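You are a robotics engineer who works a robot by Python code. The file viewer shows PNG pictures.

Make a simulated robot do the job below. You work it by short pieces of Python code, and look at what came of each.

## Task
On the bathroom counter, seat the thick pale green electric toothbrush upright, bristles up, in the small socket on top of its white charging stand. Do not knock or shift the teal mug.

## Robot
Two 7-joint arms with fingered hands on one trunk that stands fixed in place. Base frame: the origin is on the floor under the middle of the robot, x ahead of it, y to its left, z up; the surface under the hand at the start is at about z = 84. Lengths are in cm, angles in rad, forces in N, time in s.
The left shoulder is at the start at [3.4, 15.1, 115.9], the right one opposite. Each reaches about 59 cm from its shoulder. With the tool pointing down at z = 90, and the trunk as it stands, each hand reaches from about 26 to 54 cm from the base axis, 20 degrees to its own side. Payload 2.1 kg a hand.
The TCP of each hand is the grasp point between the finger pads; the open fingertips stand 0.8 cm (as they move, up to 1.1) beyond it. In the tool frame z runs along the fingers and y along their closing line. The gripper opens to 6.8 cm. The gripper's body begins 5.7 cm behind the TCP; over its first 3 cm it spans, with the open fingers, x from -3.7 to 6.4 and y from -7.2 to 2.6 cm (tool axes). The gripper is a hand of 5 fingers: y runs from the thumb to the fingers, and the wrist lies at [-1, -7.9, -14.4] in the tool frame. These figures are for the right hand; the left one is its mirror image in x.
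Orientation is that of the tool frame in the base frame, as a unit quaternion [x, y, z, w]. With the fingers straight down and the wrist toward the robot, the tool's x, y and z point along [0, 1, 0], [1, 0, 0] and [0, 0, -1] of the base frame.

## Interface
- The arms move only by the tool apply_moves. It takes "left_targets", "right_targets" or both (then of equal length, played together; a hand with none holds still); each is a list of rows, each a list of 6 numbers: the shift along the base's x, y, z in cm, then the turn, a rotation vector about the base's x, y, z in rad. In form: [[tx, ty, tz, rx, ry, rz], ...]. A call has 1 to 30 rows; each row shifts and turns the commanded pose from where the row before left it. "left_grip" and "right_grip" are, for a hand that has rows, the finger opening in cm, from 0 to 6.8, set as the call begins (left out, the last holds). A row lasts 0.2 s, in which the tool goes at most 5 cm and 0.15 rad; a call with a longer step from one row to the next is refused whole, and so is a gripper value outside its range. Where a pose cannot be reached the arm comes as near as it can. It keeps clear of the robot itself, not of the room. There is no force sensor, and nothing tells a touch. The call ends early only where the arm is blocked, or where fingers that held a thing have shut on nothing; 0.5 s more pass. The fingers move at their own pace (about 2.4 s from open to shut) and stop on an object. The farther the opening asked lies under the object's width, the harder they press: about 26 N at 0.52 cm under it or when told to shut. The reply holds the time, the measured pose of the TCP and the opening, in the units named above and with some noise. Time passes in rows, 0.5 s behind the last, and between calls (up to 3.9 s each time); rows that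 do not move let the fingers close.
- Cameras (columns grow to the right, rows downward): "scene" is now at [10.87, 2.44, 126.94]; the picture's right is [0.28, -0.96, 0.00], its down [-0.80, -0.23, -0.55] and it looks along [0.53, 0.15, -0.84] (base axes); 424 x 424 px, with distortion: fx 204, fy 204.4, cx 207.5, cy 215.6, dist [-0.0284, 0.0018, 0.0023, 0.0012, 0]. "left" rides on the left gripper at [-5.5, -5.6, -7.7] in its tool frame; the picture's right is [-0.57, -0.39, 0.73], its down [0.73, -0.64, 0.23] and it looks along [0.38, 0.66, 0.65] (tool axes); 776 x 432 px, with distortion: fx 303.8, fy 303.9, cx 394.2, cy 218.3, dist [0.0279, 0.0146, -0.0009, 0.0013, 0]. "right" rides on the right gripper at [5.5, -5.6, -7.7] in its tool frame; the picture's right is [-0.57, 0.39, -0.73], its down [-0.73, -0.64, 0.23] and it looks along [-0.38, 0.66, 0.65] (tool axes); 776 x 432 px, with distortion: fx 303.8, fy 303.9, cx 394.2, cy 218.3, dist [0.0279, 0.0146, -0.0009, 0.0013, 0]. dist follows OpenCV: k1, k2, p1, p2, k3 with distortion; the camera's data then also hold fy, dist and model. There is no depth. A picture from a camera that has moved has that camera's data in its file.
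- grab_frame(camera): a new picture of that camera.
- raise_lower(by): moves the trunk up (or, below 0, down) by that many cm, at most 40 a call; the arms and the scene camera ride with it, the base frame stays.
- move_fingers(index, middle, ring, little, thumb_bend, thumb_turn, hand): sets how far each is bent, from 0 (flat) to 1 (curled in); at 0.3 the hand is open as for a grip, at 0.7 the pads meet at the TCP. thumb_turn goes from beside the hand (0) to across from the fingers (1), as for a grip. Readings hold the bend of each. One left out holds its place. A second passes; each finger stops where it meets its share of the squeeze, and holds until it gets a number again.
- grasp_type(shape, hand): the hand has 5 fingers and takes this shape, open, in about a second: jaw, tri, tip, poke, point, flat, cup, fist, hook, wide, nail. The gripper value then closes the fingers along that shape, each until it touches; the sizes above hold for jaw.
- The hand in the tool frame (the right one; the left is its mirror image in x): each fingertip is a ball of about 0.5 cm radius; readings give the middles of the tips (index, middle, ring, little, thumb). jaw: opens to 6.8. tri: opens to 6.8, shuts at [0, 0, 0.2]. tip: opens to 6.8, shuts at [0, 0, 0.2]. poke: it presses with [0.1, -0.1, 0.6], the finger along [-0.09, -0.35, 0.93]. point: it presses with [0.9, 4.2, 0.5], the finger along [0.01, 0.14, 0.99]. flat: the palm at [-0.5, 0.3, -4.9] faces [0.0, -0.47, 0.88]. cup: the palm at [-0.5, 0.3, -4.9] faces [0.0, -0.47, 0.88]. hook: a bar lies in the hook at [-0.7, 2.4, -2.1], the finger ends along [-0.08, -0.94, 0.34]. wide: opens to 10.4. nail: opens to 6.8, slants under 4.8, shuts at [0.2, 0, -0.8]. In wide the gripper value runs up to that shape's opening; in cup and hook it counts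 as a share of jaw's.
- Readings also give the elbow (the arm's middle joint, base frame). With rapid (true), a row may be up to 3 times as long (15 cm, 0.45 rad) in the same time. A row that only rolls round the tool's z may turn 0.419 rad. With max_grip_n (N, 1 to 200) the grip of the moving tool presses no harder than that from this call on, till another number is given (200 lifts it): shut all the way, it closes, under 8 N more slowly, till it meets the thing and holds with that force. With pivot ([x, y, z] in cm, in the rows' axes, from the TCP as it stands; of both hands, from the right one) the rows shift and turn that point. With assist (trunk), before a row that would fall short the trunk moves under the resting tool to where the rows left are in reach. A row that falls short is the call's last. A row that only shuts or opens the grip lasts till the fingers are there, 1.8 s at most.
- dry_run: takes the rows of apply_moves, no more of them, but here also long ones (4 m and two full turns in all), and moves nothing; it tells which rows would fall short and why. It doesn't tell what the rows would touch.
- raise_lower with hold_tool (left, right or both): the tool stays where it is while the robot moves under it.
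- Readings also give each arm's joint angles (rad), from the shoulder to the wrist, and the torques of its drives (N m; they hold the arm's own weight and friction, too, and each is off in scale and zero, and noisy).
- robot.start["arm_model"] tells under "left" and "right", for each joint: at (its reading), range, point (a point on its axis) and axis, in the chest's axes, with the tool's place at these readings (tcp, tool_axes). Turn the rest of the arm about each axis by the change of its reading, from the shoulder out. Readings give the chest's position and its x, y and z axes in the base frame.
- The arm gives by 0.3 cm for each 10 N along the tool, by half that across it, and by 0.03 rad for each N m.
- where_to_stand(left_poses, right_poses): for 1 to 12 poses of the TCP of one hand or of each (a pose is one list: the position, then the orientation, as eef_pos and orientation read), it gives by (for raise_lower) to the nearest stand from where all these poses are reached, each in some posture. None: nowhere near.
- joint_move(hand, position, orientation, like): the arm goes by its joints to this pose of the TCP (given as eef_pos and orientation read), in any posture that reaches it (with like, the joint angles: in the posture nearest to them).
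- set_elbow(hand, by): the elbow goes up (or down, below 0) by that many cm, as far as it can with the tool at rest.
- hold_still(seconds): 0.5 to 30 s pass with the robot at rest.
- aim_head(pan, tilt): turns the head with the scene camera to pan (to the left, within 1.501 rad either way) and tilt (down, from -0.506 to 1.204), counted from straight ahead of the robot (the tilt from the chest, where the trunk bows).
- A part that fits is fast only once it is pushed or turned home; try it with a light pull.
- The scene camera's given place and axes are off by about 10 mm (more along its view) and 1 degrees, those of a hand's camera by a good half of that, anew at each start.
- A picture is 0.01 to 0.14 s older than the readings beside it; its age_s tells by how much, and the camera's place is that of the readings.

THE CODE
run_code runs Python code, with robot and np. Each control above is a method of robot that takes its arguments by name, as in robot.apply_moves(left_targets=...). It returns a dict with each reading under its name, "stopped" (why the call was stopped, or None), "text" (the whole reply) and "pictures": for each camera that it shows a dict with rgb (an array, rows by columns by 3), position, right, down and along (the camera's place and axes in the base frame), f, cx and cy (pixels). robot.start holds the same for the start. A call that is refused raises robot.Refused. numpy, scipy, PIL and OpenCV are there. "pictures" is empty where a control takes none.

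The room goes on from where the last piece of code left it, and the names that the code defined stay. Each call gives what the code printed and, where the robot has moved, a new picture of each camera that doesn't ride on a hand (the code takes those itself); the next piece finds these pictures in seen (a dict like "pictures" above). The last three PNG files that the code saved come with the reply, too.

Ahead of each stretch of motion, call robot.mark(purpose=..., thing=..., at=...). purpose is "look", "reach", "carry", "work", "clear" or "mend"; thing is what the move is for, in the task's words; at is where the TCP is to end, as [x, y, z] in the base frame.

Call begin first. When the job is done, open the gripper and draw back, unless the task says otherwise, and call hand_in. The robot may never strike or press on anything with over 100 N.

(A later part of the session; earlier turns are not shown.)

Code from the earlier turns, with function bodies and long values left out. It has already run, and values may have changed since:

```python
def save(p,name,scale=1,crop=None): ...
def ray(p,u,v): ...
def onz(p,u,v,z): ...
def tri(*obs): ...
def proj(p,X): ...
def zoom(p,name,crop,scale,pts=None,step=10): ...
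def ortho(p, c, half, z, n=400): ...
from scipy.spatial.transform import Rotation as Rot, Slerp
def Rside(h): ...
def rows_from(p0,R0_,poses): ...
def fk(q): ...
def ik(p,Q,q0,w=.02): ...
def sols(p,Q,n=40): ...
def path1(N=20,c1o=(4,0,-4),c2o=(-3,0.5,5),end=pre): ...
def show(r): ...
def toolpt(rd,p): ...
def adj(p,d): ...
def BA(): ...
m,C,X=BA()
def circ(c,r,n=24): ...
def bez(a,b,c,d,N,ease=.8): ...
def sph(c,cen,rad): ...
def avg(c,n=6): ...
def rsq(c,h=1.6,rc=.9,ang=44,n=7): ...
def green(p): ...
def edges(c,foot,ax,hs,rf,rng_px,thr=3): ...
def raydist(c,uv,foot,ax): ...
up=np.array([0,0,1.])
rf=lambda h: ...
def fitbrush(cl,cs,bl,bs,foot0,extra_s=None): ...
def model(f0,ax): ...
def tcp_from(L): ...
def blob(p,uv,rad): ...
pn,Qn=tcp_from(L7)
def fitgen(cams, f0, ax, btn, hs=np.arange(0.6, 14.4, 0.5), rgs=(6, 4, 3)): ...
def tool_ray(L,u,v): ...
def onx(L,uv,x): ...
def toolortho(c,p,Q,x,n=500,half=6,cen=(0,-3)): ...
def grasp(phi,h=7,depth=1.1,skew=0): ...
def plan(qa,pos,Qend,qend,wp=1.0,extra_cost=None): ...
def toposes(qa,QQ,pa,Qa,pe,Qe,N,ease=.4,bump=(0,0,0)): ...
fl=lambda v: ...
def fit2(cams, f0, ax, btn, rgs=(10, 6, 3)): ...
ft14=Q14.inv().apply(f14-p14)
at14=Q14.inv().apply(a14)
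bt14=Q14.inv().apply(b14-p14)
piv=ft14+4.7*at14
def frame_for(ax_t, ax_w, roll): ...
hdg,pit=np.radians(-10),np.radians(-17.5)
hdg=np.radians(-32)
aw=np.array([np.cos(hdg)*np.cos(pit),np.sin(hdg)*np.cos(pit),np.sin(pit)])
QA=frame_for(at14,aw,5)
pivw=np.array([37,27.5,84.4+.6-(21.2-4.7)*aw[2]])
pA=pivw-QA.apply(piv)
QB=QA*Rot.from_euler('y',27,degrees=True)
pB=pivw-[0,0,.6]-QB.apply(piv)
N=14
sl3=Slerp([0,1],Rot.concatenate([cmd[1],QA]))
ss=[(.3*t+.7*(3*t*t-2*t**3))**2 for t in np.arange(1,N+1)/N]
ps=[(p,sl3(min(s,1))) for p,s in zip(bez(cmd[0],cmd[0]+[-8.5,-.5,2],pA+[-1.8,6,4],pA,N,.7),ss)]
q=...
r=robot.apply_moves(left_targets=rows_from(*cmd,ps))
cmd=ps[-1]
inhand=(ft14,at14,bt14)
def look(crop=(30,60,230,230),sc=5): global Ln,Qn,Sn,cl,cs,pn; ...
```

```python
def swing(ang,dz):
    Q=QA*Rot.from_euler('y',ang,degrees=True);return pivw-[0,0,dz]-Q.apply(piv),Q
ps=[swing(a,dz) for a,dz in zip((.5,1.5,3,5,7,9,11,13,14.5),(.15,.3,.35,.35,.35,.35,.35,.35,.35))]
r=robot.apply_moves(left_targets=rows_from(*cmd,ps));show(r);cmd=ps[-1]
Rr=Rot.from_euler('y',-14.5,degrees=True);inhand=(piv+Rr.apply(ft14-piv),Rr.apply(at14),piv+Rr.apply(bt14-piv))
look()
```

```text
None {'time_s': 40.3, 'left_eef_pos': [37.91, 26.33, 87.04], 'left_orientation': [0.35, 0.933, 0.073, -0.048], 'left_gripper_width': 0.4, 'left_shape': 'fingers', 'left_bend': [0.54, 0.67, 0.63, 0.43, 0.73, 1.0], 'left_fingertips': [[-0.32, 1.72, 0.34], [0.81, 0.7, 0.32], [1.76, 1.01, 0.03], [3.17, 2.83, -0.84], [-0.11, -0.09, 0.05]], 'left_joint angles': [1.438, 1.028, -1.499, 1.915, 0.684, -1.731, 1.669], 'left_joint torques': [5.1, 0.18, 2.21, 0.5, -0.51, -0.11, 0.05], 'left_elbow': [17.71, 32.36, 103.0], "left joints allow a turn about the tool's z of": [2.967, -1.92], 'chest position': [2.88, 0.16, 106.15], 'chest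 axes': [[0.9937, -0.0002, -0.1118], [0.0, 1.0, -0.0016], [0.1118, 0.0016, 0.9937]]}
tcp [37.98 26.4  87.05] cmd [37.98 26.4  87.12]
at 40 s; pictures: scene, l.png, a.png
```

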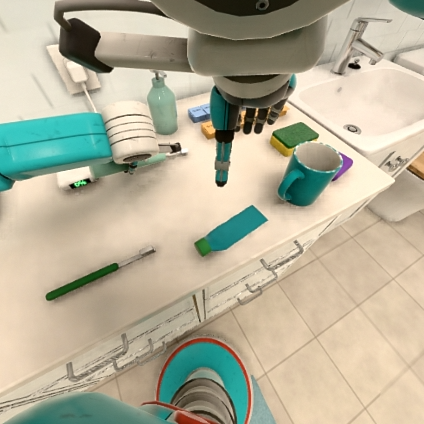

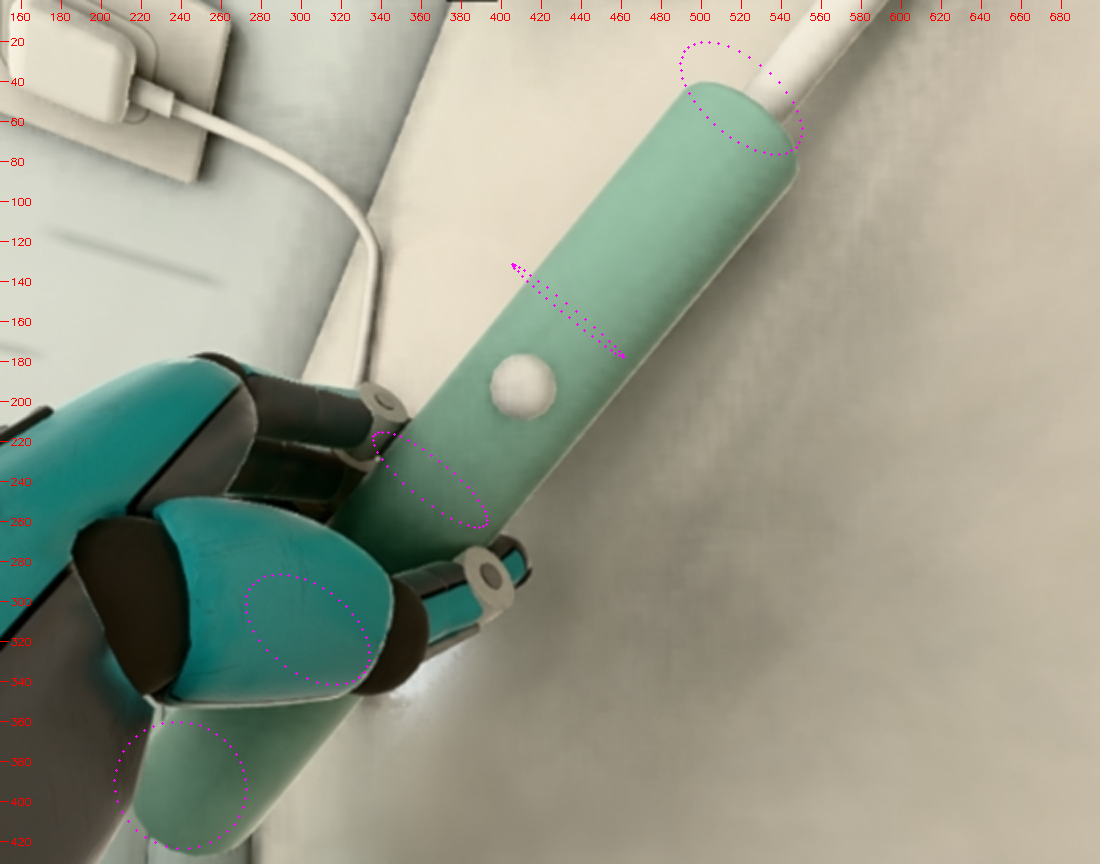

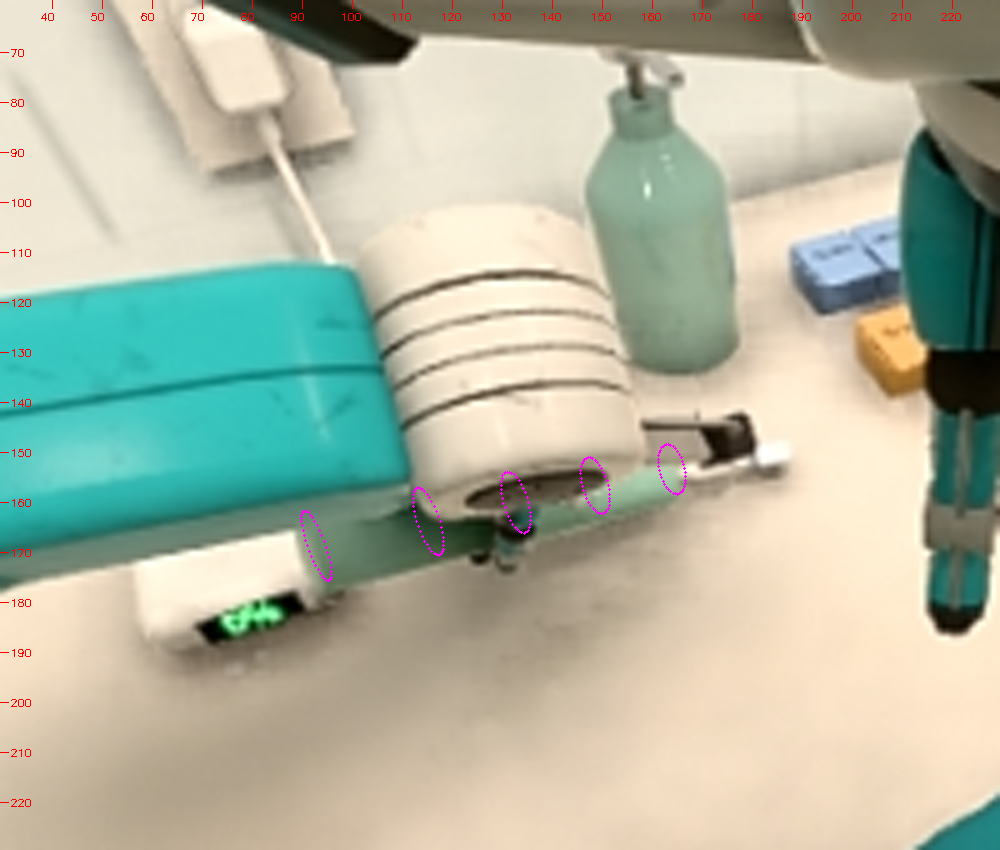

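```python
ps=[swing(a,.35) for a in (16,18,20.5,23,25.5,27.5,29)]
print(ps[-1][0]);t=robot.dry_run(left_targets=rows_from(*cmd,ps))['text'];print(t);assert t.startswith('every')
r=robot.apply_moves(left_targets=rows_from(*cmd,ps));show(r);cmd=ps[-1]
piv0=ft14+6.7*at14
Rr=Rot.from_euler('y',-30,degrees=True);inhand=(piv0+Rr.apply(ft14-piv0),Rr.apply(at14),piv0+Rr.apply(bt14-piv0))
look()
```

```text
[37.5  26.86 86.83]
every row is in reach
left fingertips at the last pose, as now bent (base frame): [[38.8, 28.0, 86.6], [37.3, 27.9, 86.9], [36.9, 28.6, 87.6], [37.3, 30.5, 89.0], [37.5, 26.7, 86.8]]
None {'time_s': 42.2, 'left_eef_pos': [37.53, 26.95, 86.74], 'left_orientation': [0.337, 0.919, 0.112, -0.168], 'left_gripper_width': 0.06, 'left_shape': 'fingers', 'left_bend': [0.56, 0.68, 0.63, 0.43, 0.74, 1.0], 'left_fingertips': [[-0.38, 1.62, 0.29], [0.76, 0.7, 0.18], [1.93, 1.04, -0.07], [3.17, 2.83, -0.84], [-0.12, 0.21, -0.18]], 'left_joint angles': [1.466, 0.894, -1.555, 1.759, 0.702, -1.897, 1.529], 'left_joint torques': [5.48, 0.2, 2.23, 0.47, -0.48, -0.24, 0.04], 'left_elbow': [19.92, 30.23, 102.99], "left joints allow a turn about the tool's z of": [2.618, -1.571], 'chest position': [2.89, 0.15, 106.15], 'chest axes': [[0.9937, -0.0002, -0.1119], [0.0, 1.0, -0.0015], [0.1119, 0.0015, 0.9937]]}
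tcp [37.49 26.89 86.98] cmd [37.5  26.86 86.83]
at 42 s; pictures: scene, l.png, a.png
```

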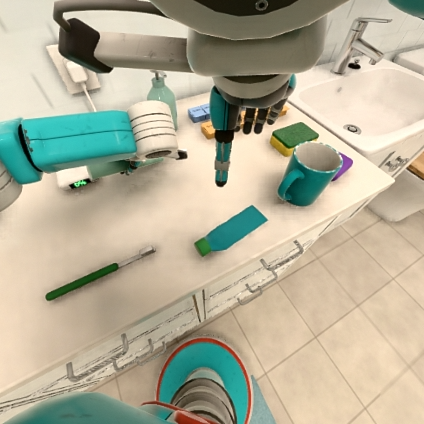

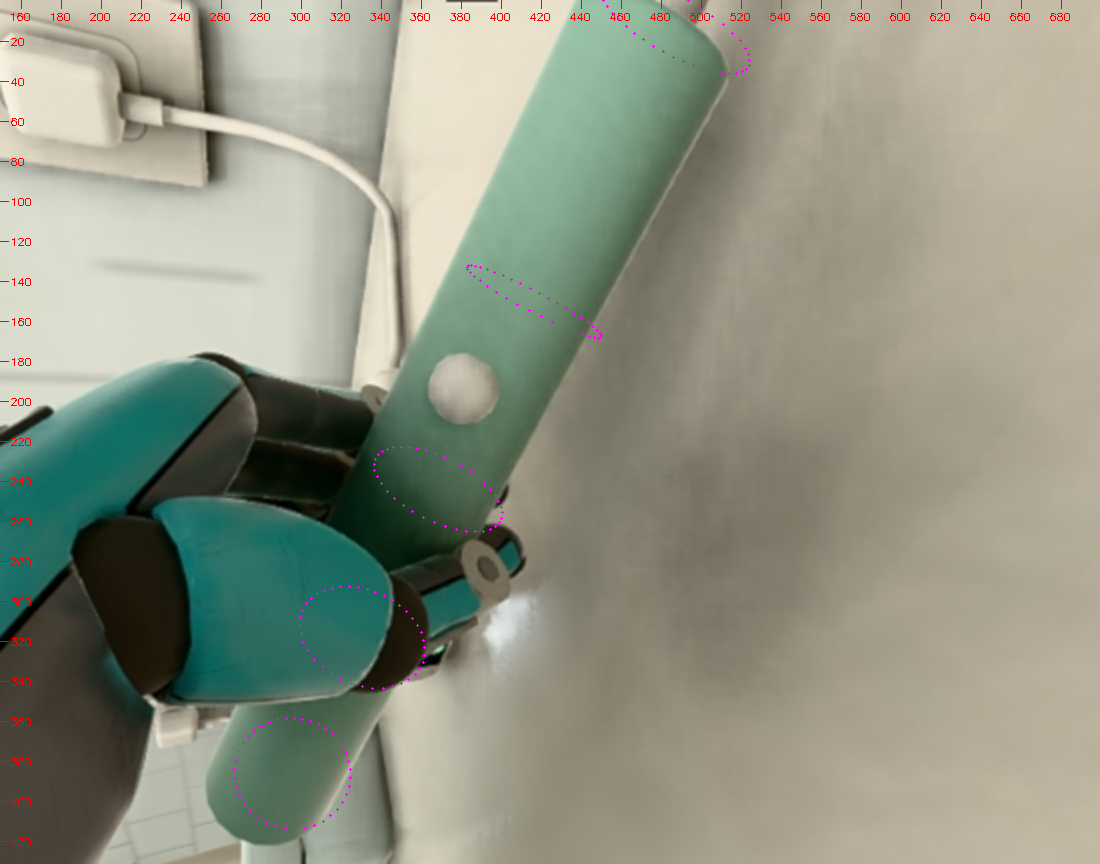

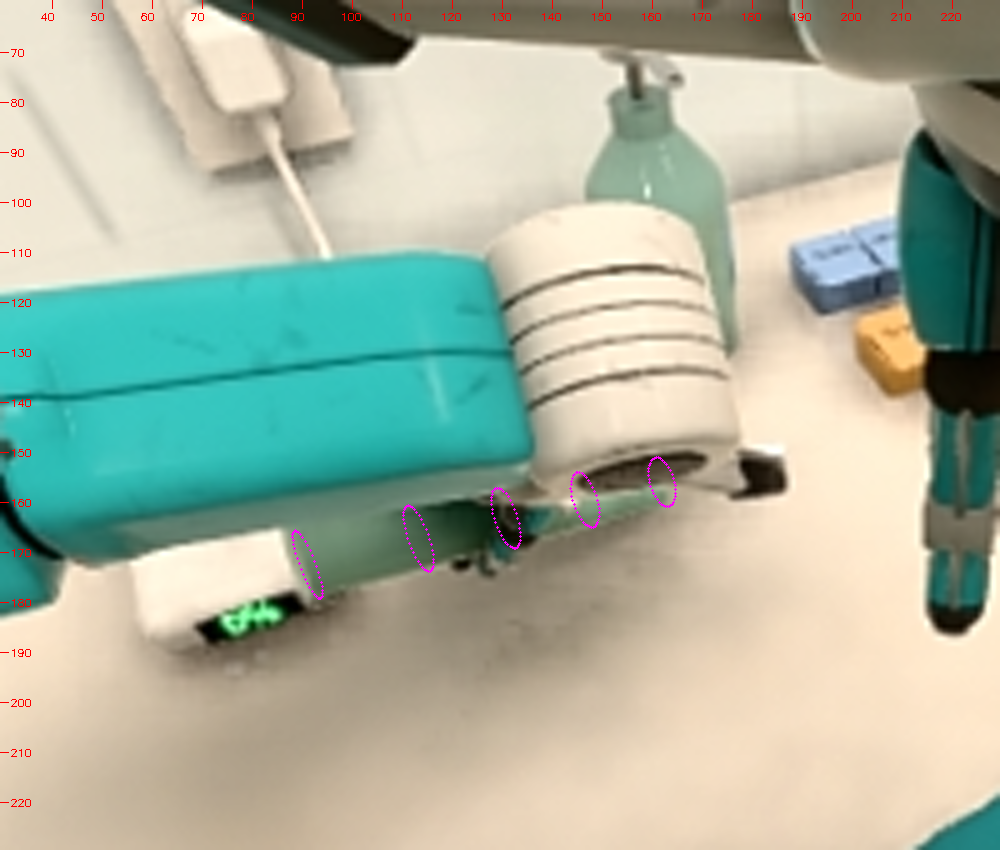

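```python
def refit(btn,sfeat={},hsl=np.r_[.5,1,1.5,2,np.arange(7.5,14.4,.5)],hss=np.r_[np.arange(1,3,.5),np.arange(10.5,14.4,.5)],use_s=True):
    global inhand,fw,axw
    cams=[(cl,.03,hsl,{'btn':btn})]+([(cs,.08,hss,sfeat)] if use_s else [])
    fw,axw,bw=fit2(cams,pn+Qn.apply(inhand[0]),Qn.apply(inhand[1]),pn+Qn.apply(inhand[2]),rgs=(16,8,4))
    inhand=(Qn.inv().apply(fw-pn),Qn.inv().apply(axw),Qn.inv().apply(bw-pn));print('inhand',inhand[0],inhand[1].round(3).tolist(),inhand[2])
    zoom(cl,'l.png',(150,0,700,432),2,proj(cl,model(fw,axw)),20)
refit((381,193),use_s=False)
r=robot.apply_moves(left_targets=[[0]*6],max_grip_n=22)
r=robot.move_fingers(index=.74,middle=.72,ring=.66,little=.58,thumb_bend=.77,hand='left');show(r)
look()
```

```text
[31] med 0.07 foot [32.61 30.17 90.77] ax [0.816, -0.493, -0.302] [{'btn': [-0.0, 0.0]}]
inhand [ 6.87 -0.41 -1.3 ] [-0.988, 0.141, -0.071] [-2.99  0.16 -2.81]
None {'time_s': 44.2, 'left_eef_pos': [37.51, 26.91, 86.72], 'left_orientation': [0.337, 0.919, 0.113, -0.168], 'left_gripper_width': 0.09, 'left_shape': 'fingers', 'left_bend': [0.55, 0.7, 0.65, 0.57, 0.78, 1.0], 'left_fingertips': [[-0.44, 1.66, 0.4], [0.8, 0.47, 0.16], [1.83, 0.93, 0.0], [2.86, 1.65, -0.79], [-0.16, 0.14, -0.1]], 'left_joint angles': [1.466, 0.892, -1.555, 1.761, 0.702, -1.899, 1.532], 'left_joint torques': [6.05, 0.25, 2.19, 0.24, -0.39, -0.18, 0.02], 'left_elbow': [19.92, 30.23, 102.99], 'chest position': [2.89, 0.15, 106.15], 'chest axes': [[0.9937, -0.0002, -0.1119], [0.0, 1.0, -0.0015], [0.1119, 0.0015, 0.9937]]}
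tcp [37.47 26.85 86.95] cmd [37.5  26.86 86.83]
at 44 s; pictures: scene, l.png, a.png
```

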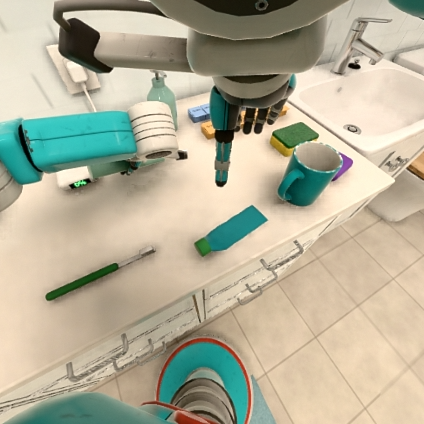

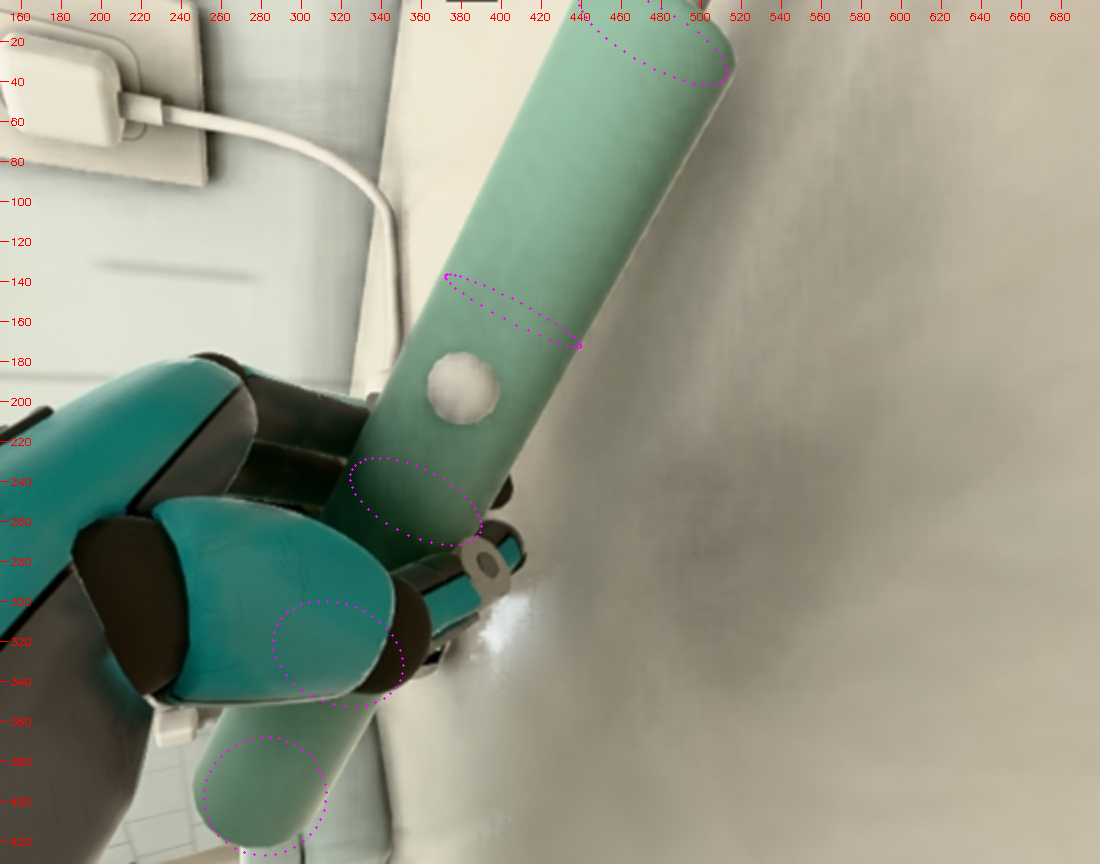

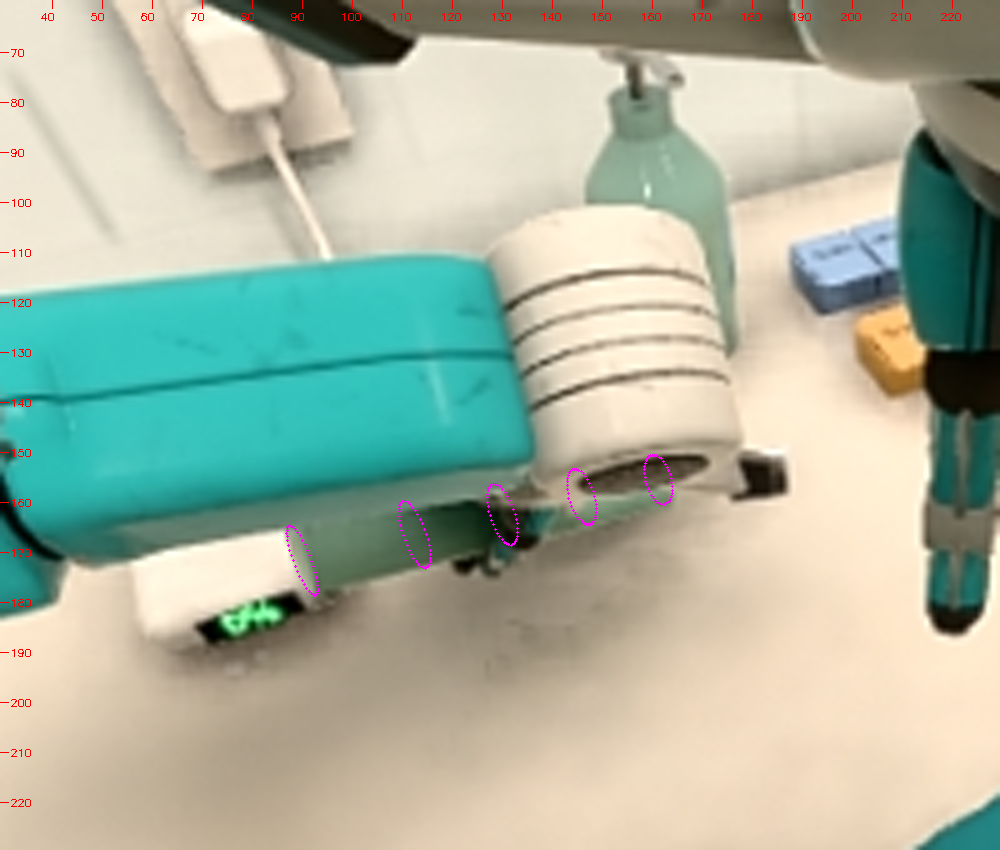

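```python
refit((381,193),use_s=False)
def upright(h):
    at=inhand[1];z=np.array([0,0,1.]);z=z-at*(z@at);z/=np.linalg.norm(z);zw=np.array([np.cos(np.radians(h)),np.sin(np.radians(h)),0])
    return Rot.from_matrix(np.stack([up,zw,np.cross(up,zw)],1)@np.stack([at,z,np.cross(at,z)],1).T)
SK2=np.array([38.02,40.75,88.9])
QU=upright(-22);pU=SK2+[0,0,1.5]-QU.apply(inhand[0]);print(pU,'wrist seated z',(pU+QU.apply([1,-7.9,-14.4]))-[0,0,3.6])
qn=np.array(r['left_joint angles']);Cp=np.array(r['chest position']);Ca=np.array(r['chest axes']).T
N=16;pos=bez(cmd[0],cmd[0]+[-.5,1,9],pU+[-1,-7,1],pU,N,0)
qend,e=ik(pU,QU,np.array([1.,1.67,-1.5,1.67,1.92,.65,1.31]));print(qend,e)
QQ=plan(qn,pos,QU,qend,.4);q=qn
for qk in QQ:
    p,Q,pts_=fk(qk);q,e=ik(p,Q,q);hd=p+Q.apply(inhand[0]+21.3*inhand[1])
    print(p,qk,'| ik',q,'head',hd,round(np.linalg.norm(hd[:2]-X['pump'][:2]),1),'foot',p+Q.apply(inhand[0]))
```

```text
[31] med 0.08 foot [32.69 30.05 90.95] ax [0.807, -0.502, -0.31] [{'btn': [-0.0, 0.0]}]
inhand [ 6.82 -0.38 -1.54] [-0.99, 0.126, -0.064] [-3.06  0.01 -2.93]
[39.66 39.56 97.1 ] wrist seated z [23.33 37.84 92.43]
[ 1.04  1.64 -1.42  1.73  2.17  0.62  0.88] 4.538859006603787e-05
[37.5  27.13 88.35] [ 1.52  1.   -1.52  1.8   0.82 -1.77  1.48] | ik [ 1.49  0.99 -1.48  1.8   0.8  -1.79  1.47] head [49.7  18.93 87.29] 11.4 foot [32.73 31.03 91.67]
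[37.6  27.47 89.73] [ 1.57  1.1  -1.49  1.83  0.93 -1.64  1.44] | ik [ 1.5   1.1  -1.41  1.83  0.9  -1.67  1.42] head [49.51 18.82 90.44] 11.6 foot [32.85 31.97 92.22]
[37.64 27.86 91.03] [ 1.61  1.21 -1.47  1.85  1.04 -1.51  1.39] | ik [ 1.51  1.2  -1.35  1.85  1.01 -1.54  1.37] head [49.2  19.1  93.69] 11.6 foot [32.89 32.77 92.57]
[37.69 28.31 92.21] [ 1.63  1.3  -1.46  1.86  1.13 -1.36  1.35] | ik [ 1.5   1.3  -1.3   1.86  1.11 -1.4   1.33] head [48.78 19.81 96.87] 11.4 foot [32.96 33.45 92.73]
[37.76 28.85 93.26] [ 1.65  1.4  -1.46  1.86  1.23 -1.21  1.3 ] | ik [ 1.49  1.39 -1.28  1.86  1.21 -1.24  1.29] head [48.28 20.93 99.87] 11.1 foot [33.08 34.04 92.74]
[37.86 29.47 94.18] [ 1.65  1.48 -1.46  1.85  1.32 -1.05  1.26] | ik [ 1.47  1.48 -1.27  1.85  1.31 -1.07  1.26] head [ 47.66  22.38 102.6 ] 10.8 foot [33.28 34.54 92.65]
[37.99 30.16 94.97] [ 1.65  1.55 -1.48  1.84  1.41 -0.89  1.22] | ik [ 1.45  1.55 -1.28  1.84  1.4  -0.9   1.22] head [ 46.95  24.11 104.98] 10.7 foot [33.56 34.99 92.49]
[38.14 30.94 95.64] [ 1.63  1.61 -1.5   1.83  1.49 -0.73  1.18] | ik [ 1.43  1.61 -1.31  1.83  1.5  -0.72  1.18] head [ 46.13  26.02 107.  ] 11.1 foot [33.92 35.41 92.29]
[38.32 31.79 96.18] [ 1.61  1.66 -1.53  1.81  1.58 -0.57  1.14] | ik [ 1.42  1.66 -1.36  1.81  1.59 -0.55  1.14] head [ 45.24  28.06 108.65] 11.8 foot [34.35 35.84 92.08]
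[38.52 32.71 96.62] [ 1.59  1.69 -1.57  1.8   1.66 -0.4   1.1 ] | ik [ 1.41  1.69 -1.41  1.8   1.68 -0.38  1.09] head [ 44.28  30.14 109.93] 13.0 foot [34.83 36.29 91.87]
[38.73 33.7  96.94] [ 1.56  1.71 -1.61  1.79  1.75 -0.24  1.06] | ik [ 1.41  1.71 -1.48  1.79  1.78 -0.22  1.04] head [ 43.28  32.2  110.88] 14.5 foot [35.36 36.8  91.65]
[38.95 34.75 97.16] [ 1.53  1.72 -1.64  1.78  1.83 -0.07  1.02] | ik [ 1.47  1.72 -1.59  1.78  1.88 -0.06  0.98] head [ 42.24  34.2  111.51] 16.2 foot [35.92 37.39 91.42]
[39.17 35.87 97.27] [ 1.5   1.72 -1.68  1.77  1.91  0.09  0.98] | ik [ 1.46  1.72 -1.64  1.77  1.89  0.1   1.  ] head [ 41.18  36.1  111.87] 18.0 foot [36.49 38.07 91.19]
[39.39 37.06 97.3 ] [ 1.48  1.71 -1.72  1.75  2.    0.26  0.94] | ik [ 1.43  1.7  -1.68  1.75  1.99  0.27  0.95] head [ 40.13  37.84 112.  ] 19.8 foot [37.06 38.85 90.94]
[39.57 38.29 97.24] [ 1.45  1.68 -1.76  1.74  2.08  0.43  0.9 ] | ik [ 1.4   1.68 -1.71  1.74  2.08  0.43  0.9 ] head [ 39.08  39.41 111.93] 21.5 foot [37.6  39.75 90.68]
[39.66 39.56 97.1 ] [ 1.43  1.65 -1.79  1.73  2.17  0.6   0.86] | ik [ 1.38  1.64 -1.75  1.73  2.17  0.6   0.86] head [ 38.02  40.76 111.7 ] 23.1 foot [38.02 40.75 90.4 ]
at 44 s; pictures: l.png
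```

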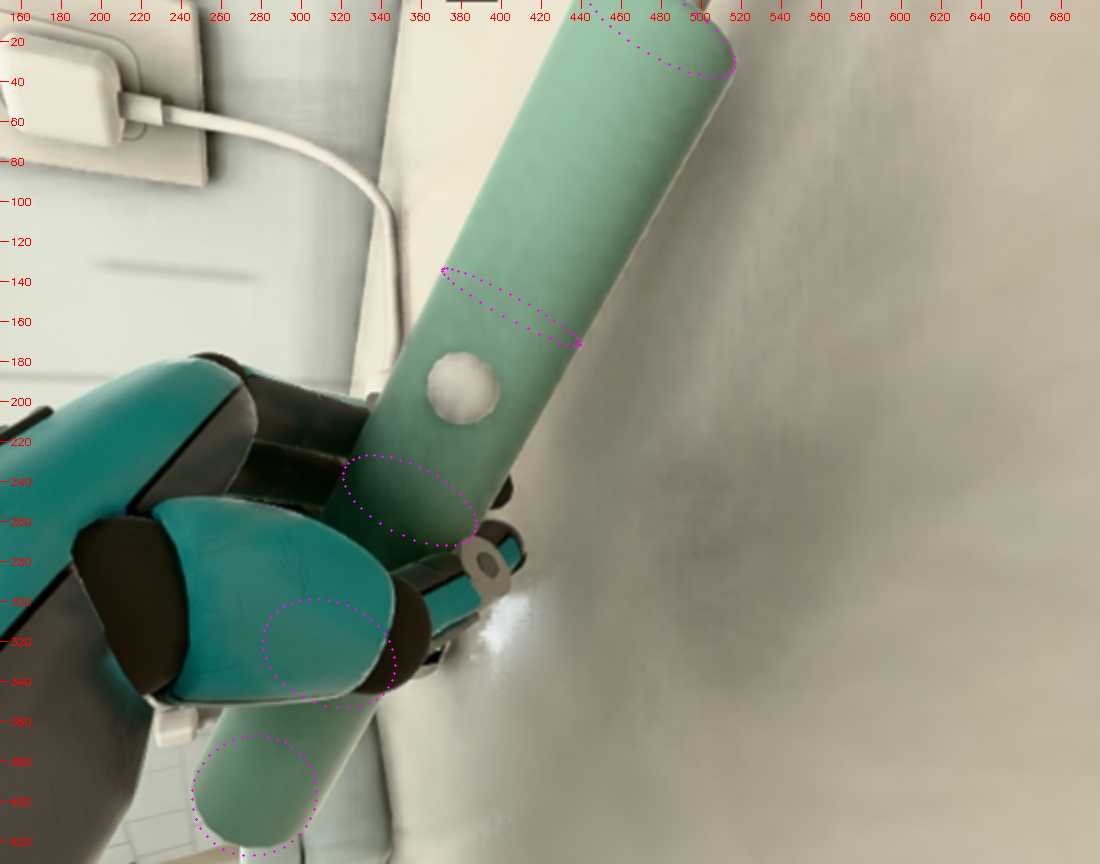

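```python
pe,Qe,_=fk(QQ[9]);pe=pe+[0,0,.8]
ps=toposes(qn,QQ[:10],cmd[0],cmd[1],pe,Qe,16,.5);rows=rows_from(*cmd,ps);print(np.linalg.norm(np.array(rows)[:,3:],axis=1).max())
t=robot.dry_run(left_targets=rows)['text'];print(t[:60]);assert t.startswith('every')
robot.mark(purpose='carry',thing='pale green electric toothbrush',at=fl(pU-[0,0,3.6]))
r=robot.apply_moves(left_targets=rows);show(r);cmd=ps[-1]
look((0,0,200,210),4.5)
```

```text
0.11690500831622914
every row is in reach
left fingertips at the last pose, as n
None {'time_s': 48.5, 'left_eef_pos': [38.49, 32.73, 97.39], 'left_orientation': [0.366, 0.805, -0.215, 0.415], 'left_gripper_width': 0.02, 'left_shape': 'fingers', 'left_bend': [0.58, 0.73, 0.65, 0.57, 0.77, 1.0], 'left_fingertips': [[-0.42, 1.33, 0.39], [0.82, 0.08, -0.11], [1.83, 0.93, 0.0], [2.86, 1.65, -0.79], [-0.03, 0.18, -0.15]], 'left_joint angles': [1.319, 1.712, -1.292, 1.829, 1.663, -0.405, 1.14], 'left_joint torques': [2.36, 1.4, 2.81, 0.17, -0.04, 0.4, 0.07], 'left_elbow': [3.85, 37.14, 106.86], "left joints allow a turn about the tool's z of": [0.0, -2.094], 'chest position': [2.74, 0.29, 106.1], 'chest axes': [[0.9938, -0.0003, -0.111], [0.0, 1.0, -0.0024], [0.111, 0.0024, 0.9938]]}
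tcp [38.49 32.72 97.19] cmd [38.52 32.71 97.42]
at 49 s; pictures: scene, l.png, a.png
```

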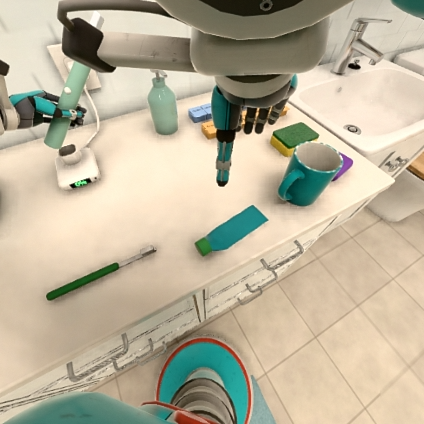

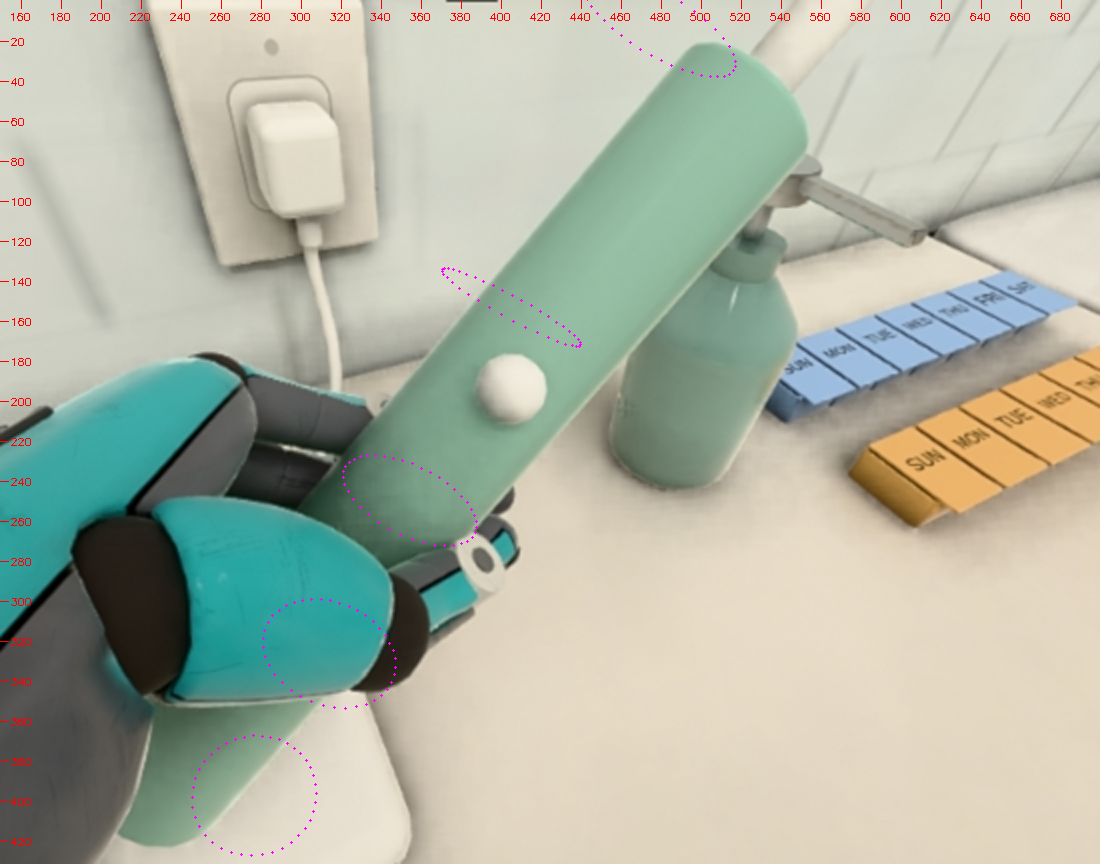

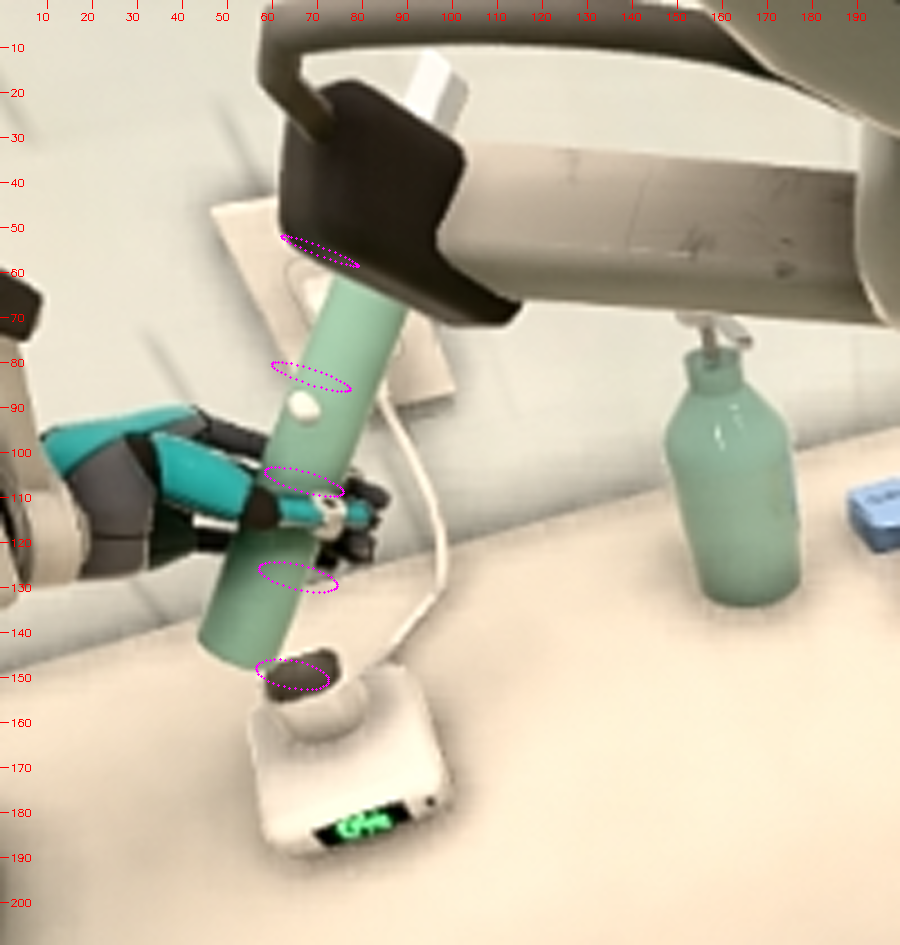

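```python
Rr=Rot.from_euler('y',14,degrees=True);pv=inhand[0]+7*inhand[1];inhand=(pv+Rr.apply(inhand[0]-pv),Rr.apply(inhand[1]),pv+Rr.apply(inhand[2]-pv))
refit((405.3,193),{'btn':(67,89.7),'head':(95.5,22)},hss=np.r_[np.arange(.6,3.6,.5),np.arange(8.5,12.6,.5)])
def clear(h):
    global Cp
    QU=upright(h);p=np.array([SK2[0],SK2[1],86.8])-QU.apply(inhand[0]);q,e=ik(p,QU,np.array([1.1,1.6,-1.5,1.67,1.92,.65,1.31]))
    # axis of joint 6
    q2=q.copy();q2[5]+=.01;a6_=(fk(q2)[1]*fk(q)[1].inv()).as_rotvec()/.01
    w=p+QU.apply([1,-7.9,-14.4]);print(h,'tcp',p,'wrist',w,'low',round(w[2]-4.3*abs(a6_[2])-3*np.sqrt(1-a6_[2]**2),1),'q',q,'elb',fk(q)[2][3],'heel',[p+QU.apply(v) for v in ([3.5,1,-5.5],[3.5,-2,-7],[3.5,-4,-9])])
for h in (-10,-22,-35): clear(h)
```

```text
[32, 30] med 0.33 foot [34.24 37.64 93.65] ax [0.525, -0.466, 0.712] [{'btn': [-0.4, 0.0]}, {'btn': [0.0, 0.6], 'head': [0.6, -1.8]}]
inhand [ 6.57  0.04 -3.38] [-0.982, 0.075, 0.171] [-3.37 -0.13 -2.37]
-10 tcp [40.1  39.84 93.84] wrist [25.04 34.57 89.79] low 84.8 q [ 1.    1.42 -1.55  1.62  2.26  1.09  0.96] elb [  9.14  36.22 102.32] heel [array([35.56, 41.92, 89.53]), array([33.62, 39.23, 89.05]), array([31.36, 37.6 , 88.55])]
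-22 tcp [39.86 39.42 93.84] wrist [24.04 37.4  89.79] low 85.5 q [ 0.99  1.46 -1.57  1.53  1.97  0.94  1.26] elb [  8.44  36.43 102.77] heel [array([35.86, 42.41, 89.53]), array([33.4 , 40.17, 89.05]), array([30.85, 39.05, 88.55])]
-35 tcp [39.52 39.04 93.84] wrist [23.65 40.63 89.79] low 86.5 q [ 1.    1.45 -1.6   1.37  1.56  0.89  1.68] elb [  8.53  36.4  102.7 ] heel [array([36.28, 42.85, 89.53]), array([33.39, 41.23, 89.05]), array([30.65, 40.71, 88.55])]
at 49 s; pictures: l.png
```

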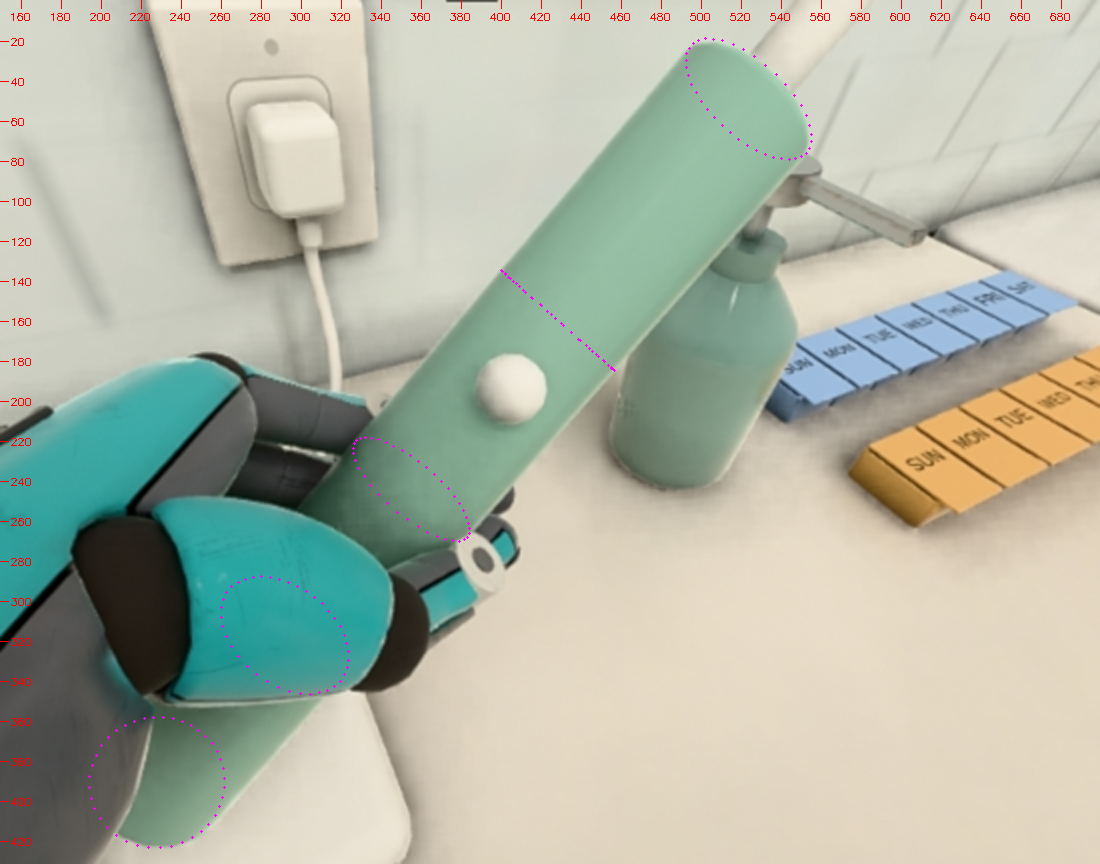

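```python
qn=np.array(r['left_joint angles'])
QU=upright(-29);pU=SK2+[0,0,3.0]-QU.apply(inhand[0])
qk,e=ik(pU,QU,np.array([1.25,1.68,-1.5,1.67,1.85,.55,1.25]));print(pU,qk,e)
for s in np.linspace(0,1,9):
    p,Q,pts_=fk(qn+(qk-qn)*s);print('  ',p,'foot',p+Q.apply(inhand[0]),'head',p+Q.apply(inhand[0]+21.3*inhand[1]),'wr',pts_[5])
```

```text
[39.69 39.21 98.94] [ 1.17  1.6  -1.59  1.62  1.81  0.73  1.39] 1.5217756687376335e-05
   [38.26 32.38 97.55] foot [34.03 37.31 94.03] head [ 45.19  27.31 109.17] wr [ 24.44  37.04 105.15]
   [39.18 32.8  97.71] foot [35.05 37.29 93.53] head [ 45.33  28.84 110.16] wr [ 24.61  37.34 103.85]
   [39.9  33.4  97.89] foot [35.95 37.42 93.11] head [ 45.18  30.51 111.02] wr [ 24.71  37.63 102.55]
   [40.43 34.15 98.07] foot [36.7  37.69 92.76] head [ 44.73  32.29 111.73] wr [ 24.73  37.9  101.25]
   [40.74 35.03 98.26] foot [37.31 38.1  92.47] head [ 43.98  34.11 112.3 ] wr [24.68 38.16 99.95]
   [40.82 36.01 98.44] foot [37.75 38.62 92.24] head [ 42.92  35.93 112.73] wr [24.55 38.41 98.66]
   [40.68 37.06 98.61] foot [38.02 39.26 92.07] head [ 41.56  37.67 113.02] wr [24.35 38.65 97.39]
   [40.3  38.14 98.78] foot [38.11 39.97 91.96] head [ 39.92  39.29 113.17] wr [24.08 38.88 96.13]
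   [39.69 39.21 98.94] foot [38.02 40.75 91.9 ] head [ 38.02  40.75 113.2 ] wr [23.74 39.11 94.9 ]
at 49 s; pictures: none, as the robot has not moved
```

```python
pU=SK2+[0,0,2.3]-QU.apply(inhand[0]);qk,e=ik(pU,QU,qk)
robot.mark(purpose='carry',thing='pale green electric toothbrush',at=fl(pU-[0,0,4.4]))
r=robot.joint_move(hand='left',position=fl(pU),orientation=fl(QU.as_quat()),like=fl(qk));show(r);cmd=(pU,QU)
look((0,0,140,210),4.5)
```

```text
Traceback (most recent call last):
  File "code54", line 4, in <module>
    r=robot.joint_move(hand='left',position=fl(pU),orientation=fl(QU.as_quat()),like=fl(qk));show(r);cmd=(pU,QU)
Refused: it found no way there; nothing moved
at 49 s; pictures: scene
```

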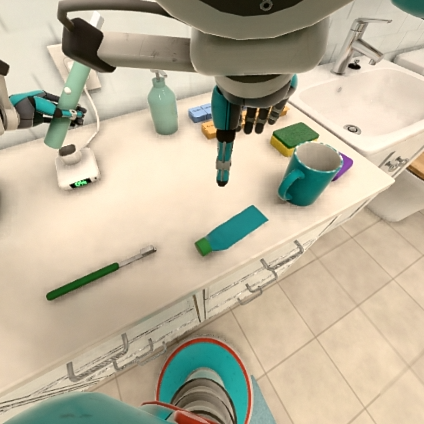

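```python
QL=np.array([qn+(qk-qn)*s for s in np.linspace(0,1,9)[1:]])
for bump in [(0,0,0),(.02,0,0),(-.02,0,0),(.05,0,0),(-.05,0,0),(0,0,.02),(0,0,-.02),(0,0,.05),(0,0,-.05),(0,0,.1),(0,0,-.1)]:
    ps=toposes(qn,QL,cmd[0],cmd[1],pU,QU,9,.4,bump=bump);rows=rows_from(*cmd,ps+[(pU-[0,0,4.4],QU)])
    print(bump,np.linalg.norm(np.array(rows)[:,3:],axis=1).max().round(3),robot.dry_run(left_targets=rows)['text'][:110].split('\n')[0])
print(np.degrees((fk(qn)[1]*cmd[1].inv()).as_rotvec()))
```

```text
(0, 0, 0) 0.115 every row is in reach
(0.02, 0, 0) 0.115 every row is in reach
(-0.02, 0, 0) 0.116 every row is in reach
(0.05, 0, 0) 0.115 every row is in reach
(-0.05, 0, 0) 0.119 every row is in reach
(0, 0, 0.02) 0.116 every row is in reach
(0, 0, -0.02) 0.115 every row is in reach
(0, 0, 0.05) 0.118 every row is in reach
(0, 0, -0.05) 0.115 left hand would fall short: row 5, 6, 7, 8, 9, 10 (row 5: joint 3, 5 at its end (1 is at the shoulder); short 
(0, 0, 0.1) 0.123 every row is in reach
(0, 0, -0.1) 0.119 left hand would fall short: row 5, 6, 7, 8, 9, 10 (row 5: joint 3, 5 at its end (1 is at the shoulder); short 
[-0.07  0.13  0.06]
at 49 s; pictures: scene
```

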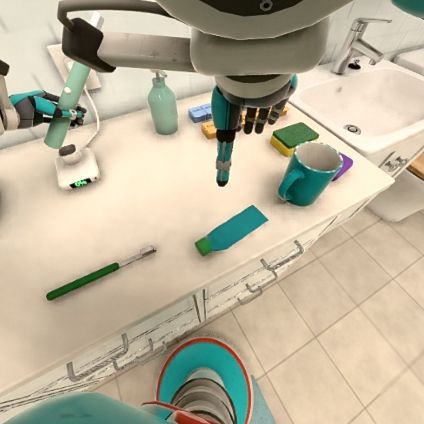

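```python
for bz in (-.02,0,.01,.02,.05):
    q=qn;el=[]
    for p,Q in toposes(qn,QL,fk(qn)[0],fk(qn)[1],pU,QU,18,.4,bump=(0,0,bz)):
        q,e=ik(p,Q,q);el.append(fk(q)[2][3][2])
    print(bz,q,round(min(el),1),round(max(el),1))
ps=toposes(qn,QL,cmd[0],cmd[1],pU,QU,9,.4,bump=(0,0,.005));rows=rows_from(*cmd,ps)
```

```text
-0.02 [ 2.14  1.59 -2.57  1.6   1.79  0.73  1.4 ] 103.0 106.8
0 [ 1.14  1.58 -1.58  1.6   1.81  0.75  1.4 ] 104.8 106.8
0.01 [ 2.81  2.17 -2.57  1.74 -0.35  0.03  3.  ] 94.9 106.8
0.02 [ 2.81  2.17 -2.57  1.74 -0.35  0.03  3.  ] 94.9 106.8
0.05 [ 2.81  2.17 -2.57  1.74 -0.35  0.03  3.  ] 94.9 106.8
at 49 s; pictures: none, as the robot has not moved
```

```python
pU=SK2+[0,0,2.6]-QU.apply(inhand[0]);qk,e=ik(pU-[.22,.22,-.15],QU,np.array([1.14,1.58,-1.58,1.6,1.81,.75,1.4]))
QL=np.array([qn+(qk-qn)*s for s in np.linspace(0,1,9)[1:]])
ps=toposes(qn,QL,cmd[0],cmd[1],pU,QU,9,.4);rows=rows_from(*cmd,ps)
t=robot.dry_run(left_targets=rows_from(*cmd,ps+[(pU-[0,0,4.7],QU)]))['text'];print(t[:60]);assert t.startswith('every')
r=robot.apply_moves(left_targets=rows);show(r)
cmd=ps[-1] if r['stopped'] is None else (np.array(r['left_eef_pos']),Rot.from_quat(r['left_orientation']))
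look((0,0,140,210),4.5)
```

```text
every row is in reach
left fingertips at the last pose, as n
None {'time_s': 50.7, 'left_eef_pos': [39.7, 39.22, 98.58], 'left_orientation': [0.186, 0.617, -0.163, 0.747], 'left_gripper_width': 0.02, 'left_shape': 'fingers', 'left_bend': [0.58, 0.73, 0.65, 0.57, 0.77, 1.0], 'left_fingertips': [[-0.42, 1.33, 0.39], [0.82, 0.08, -0.11], [1.83, 0.93, 0.0], [2.86, 1.65, -0.79], [-0.06, 0.28, -0.25]], 'left_joint angles': [1.154, 1.604, -1.583, 1.634, 1.82, 0.744, 1.377], 'left_joint torques': [2.53, 1.69, 2.39, -0.22, -0.17, 0.45, 0.04], 'left_elbow': [6.05, 36.98, 104.9], "left joints allow a turn about the tool's z of": [1.222, -0.524], 'chest position': [2.74, 0.31, 106.1], 'chest axes': [[0.9938, -0.0003, -0.111], [0.0, 1.0, -0.0026], [0.111, 0.0025, 0.9938]]}
tcp [39.63 39.22 98.38] cmd [39.69 39.21 98.54]
at 51 s; pictures: scene, l.png, a.png
```

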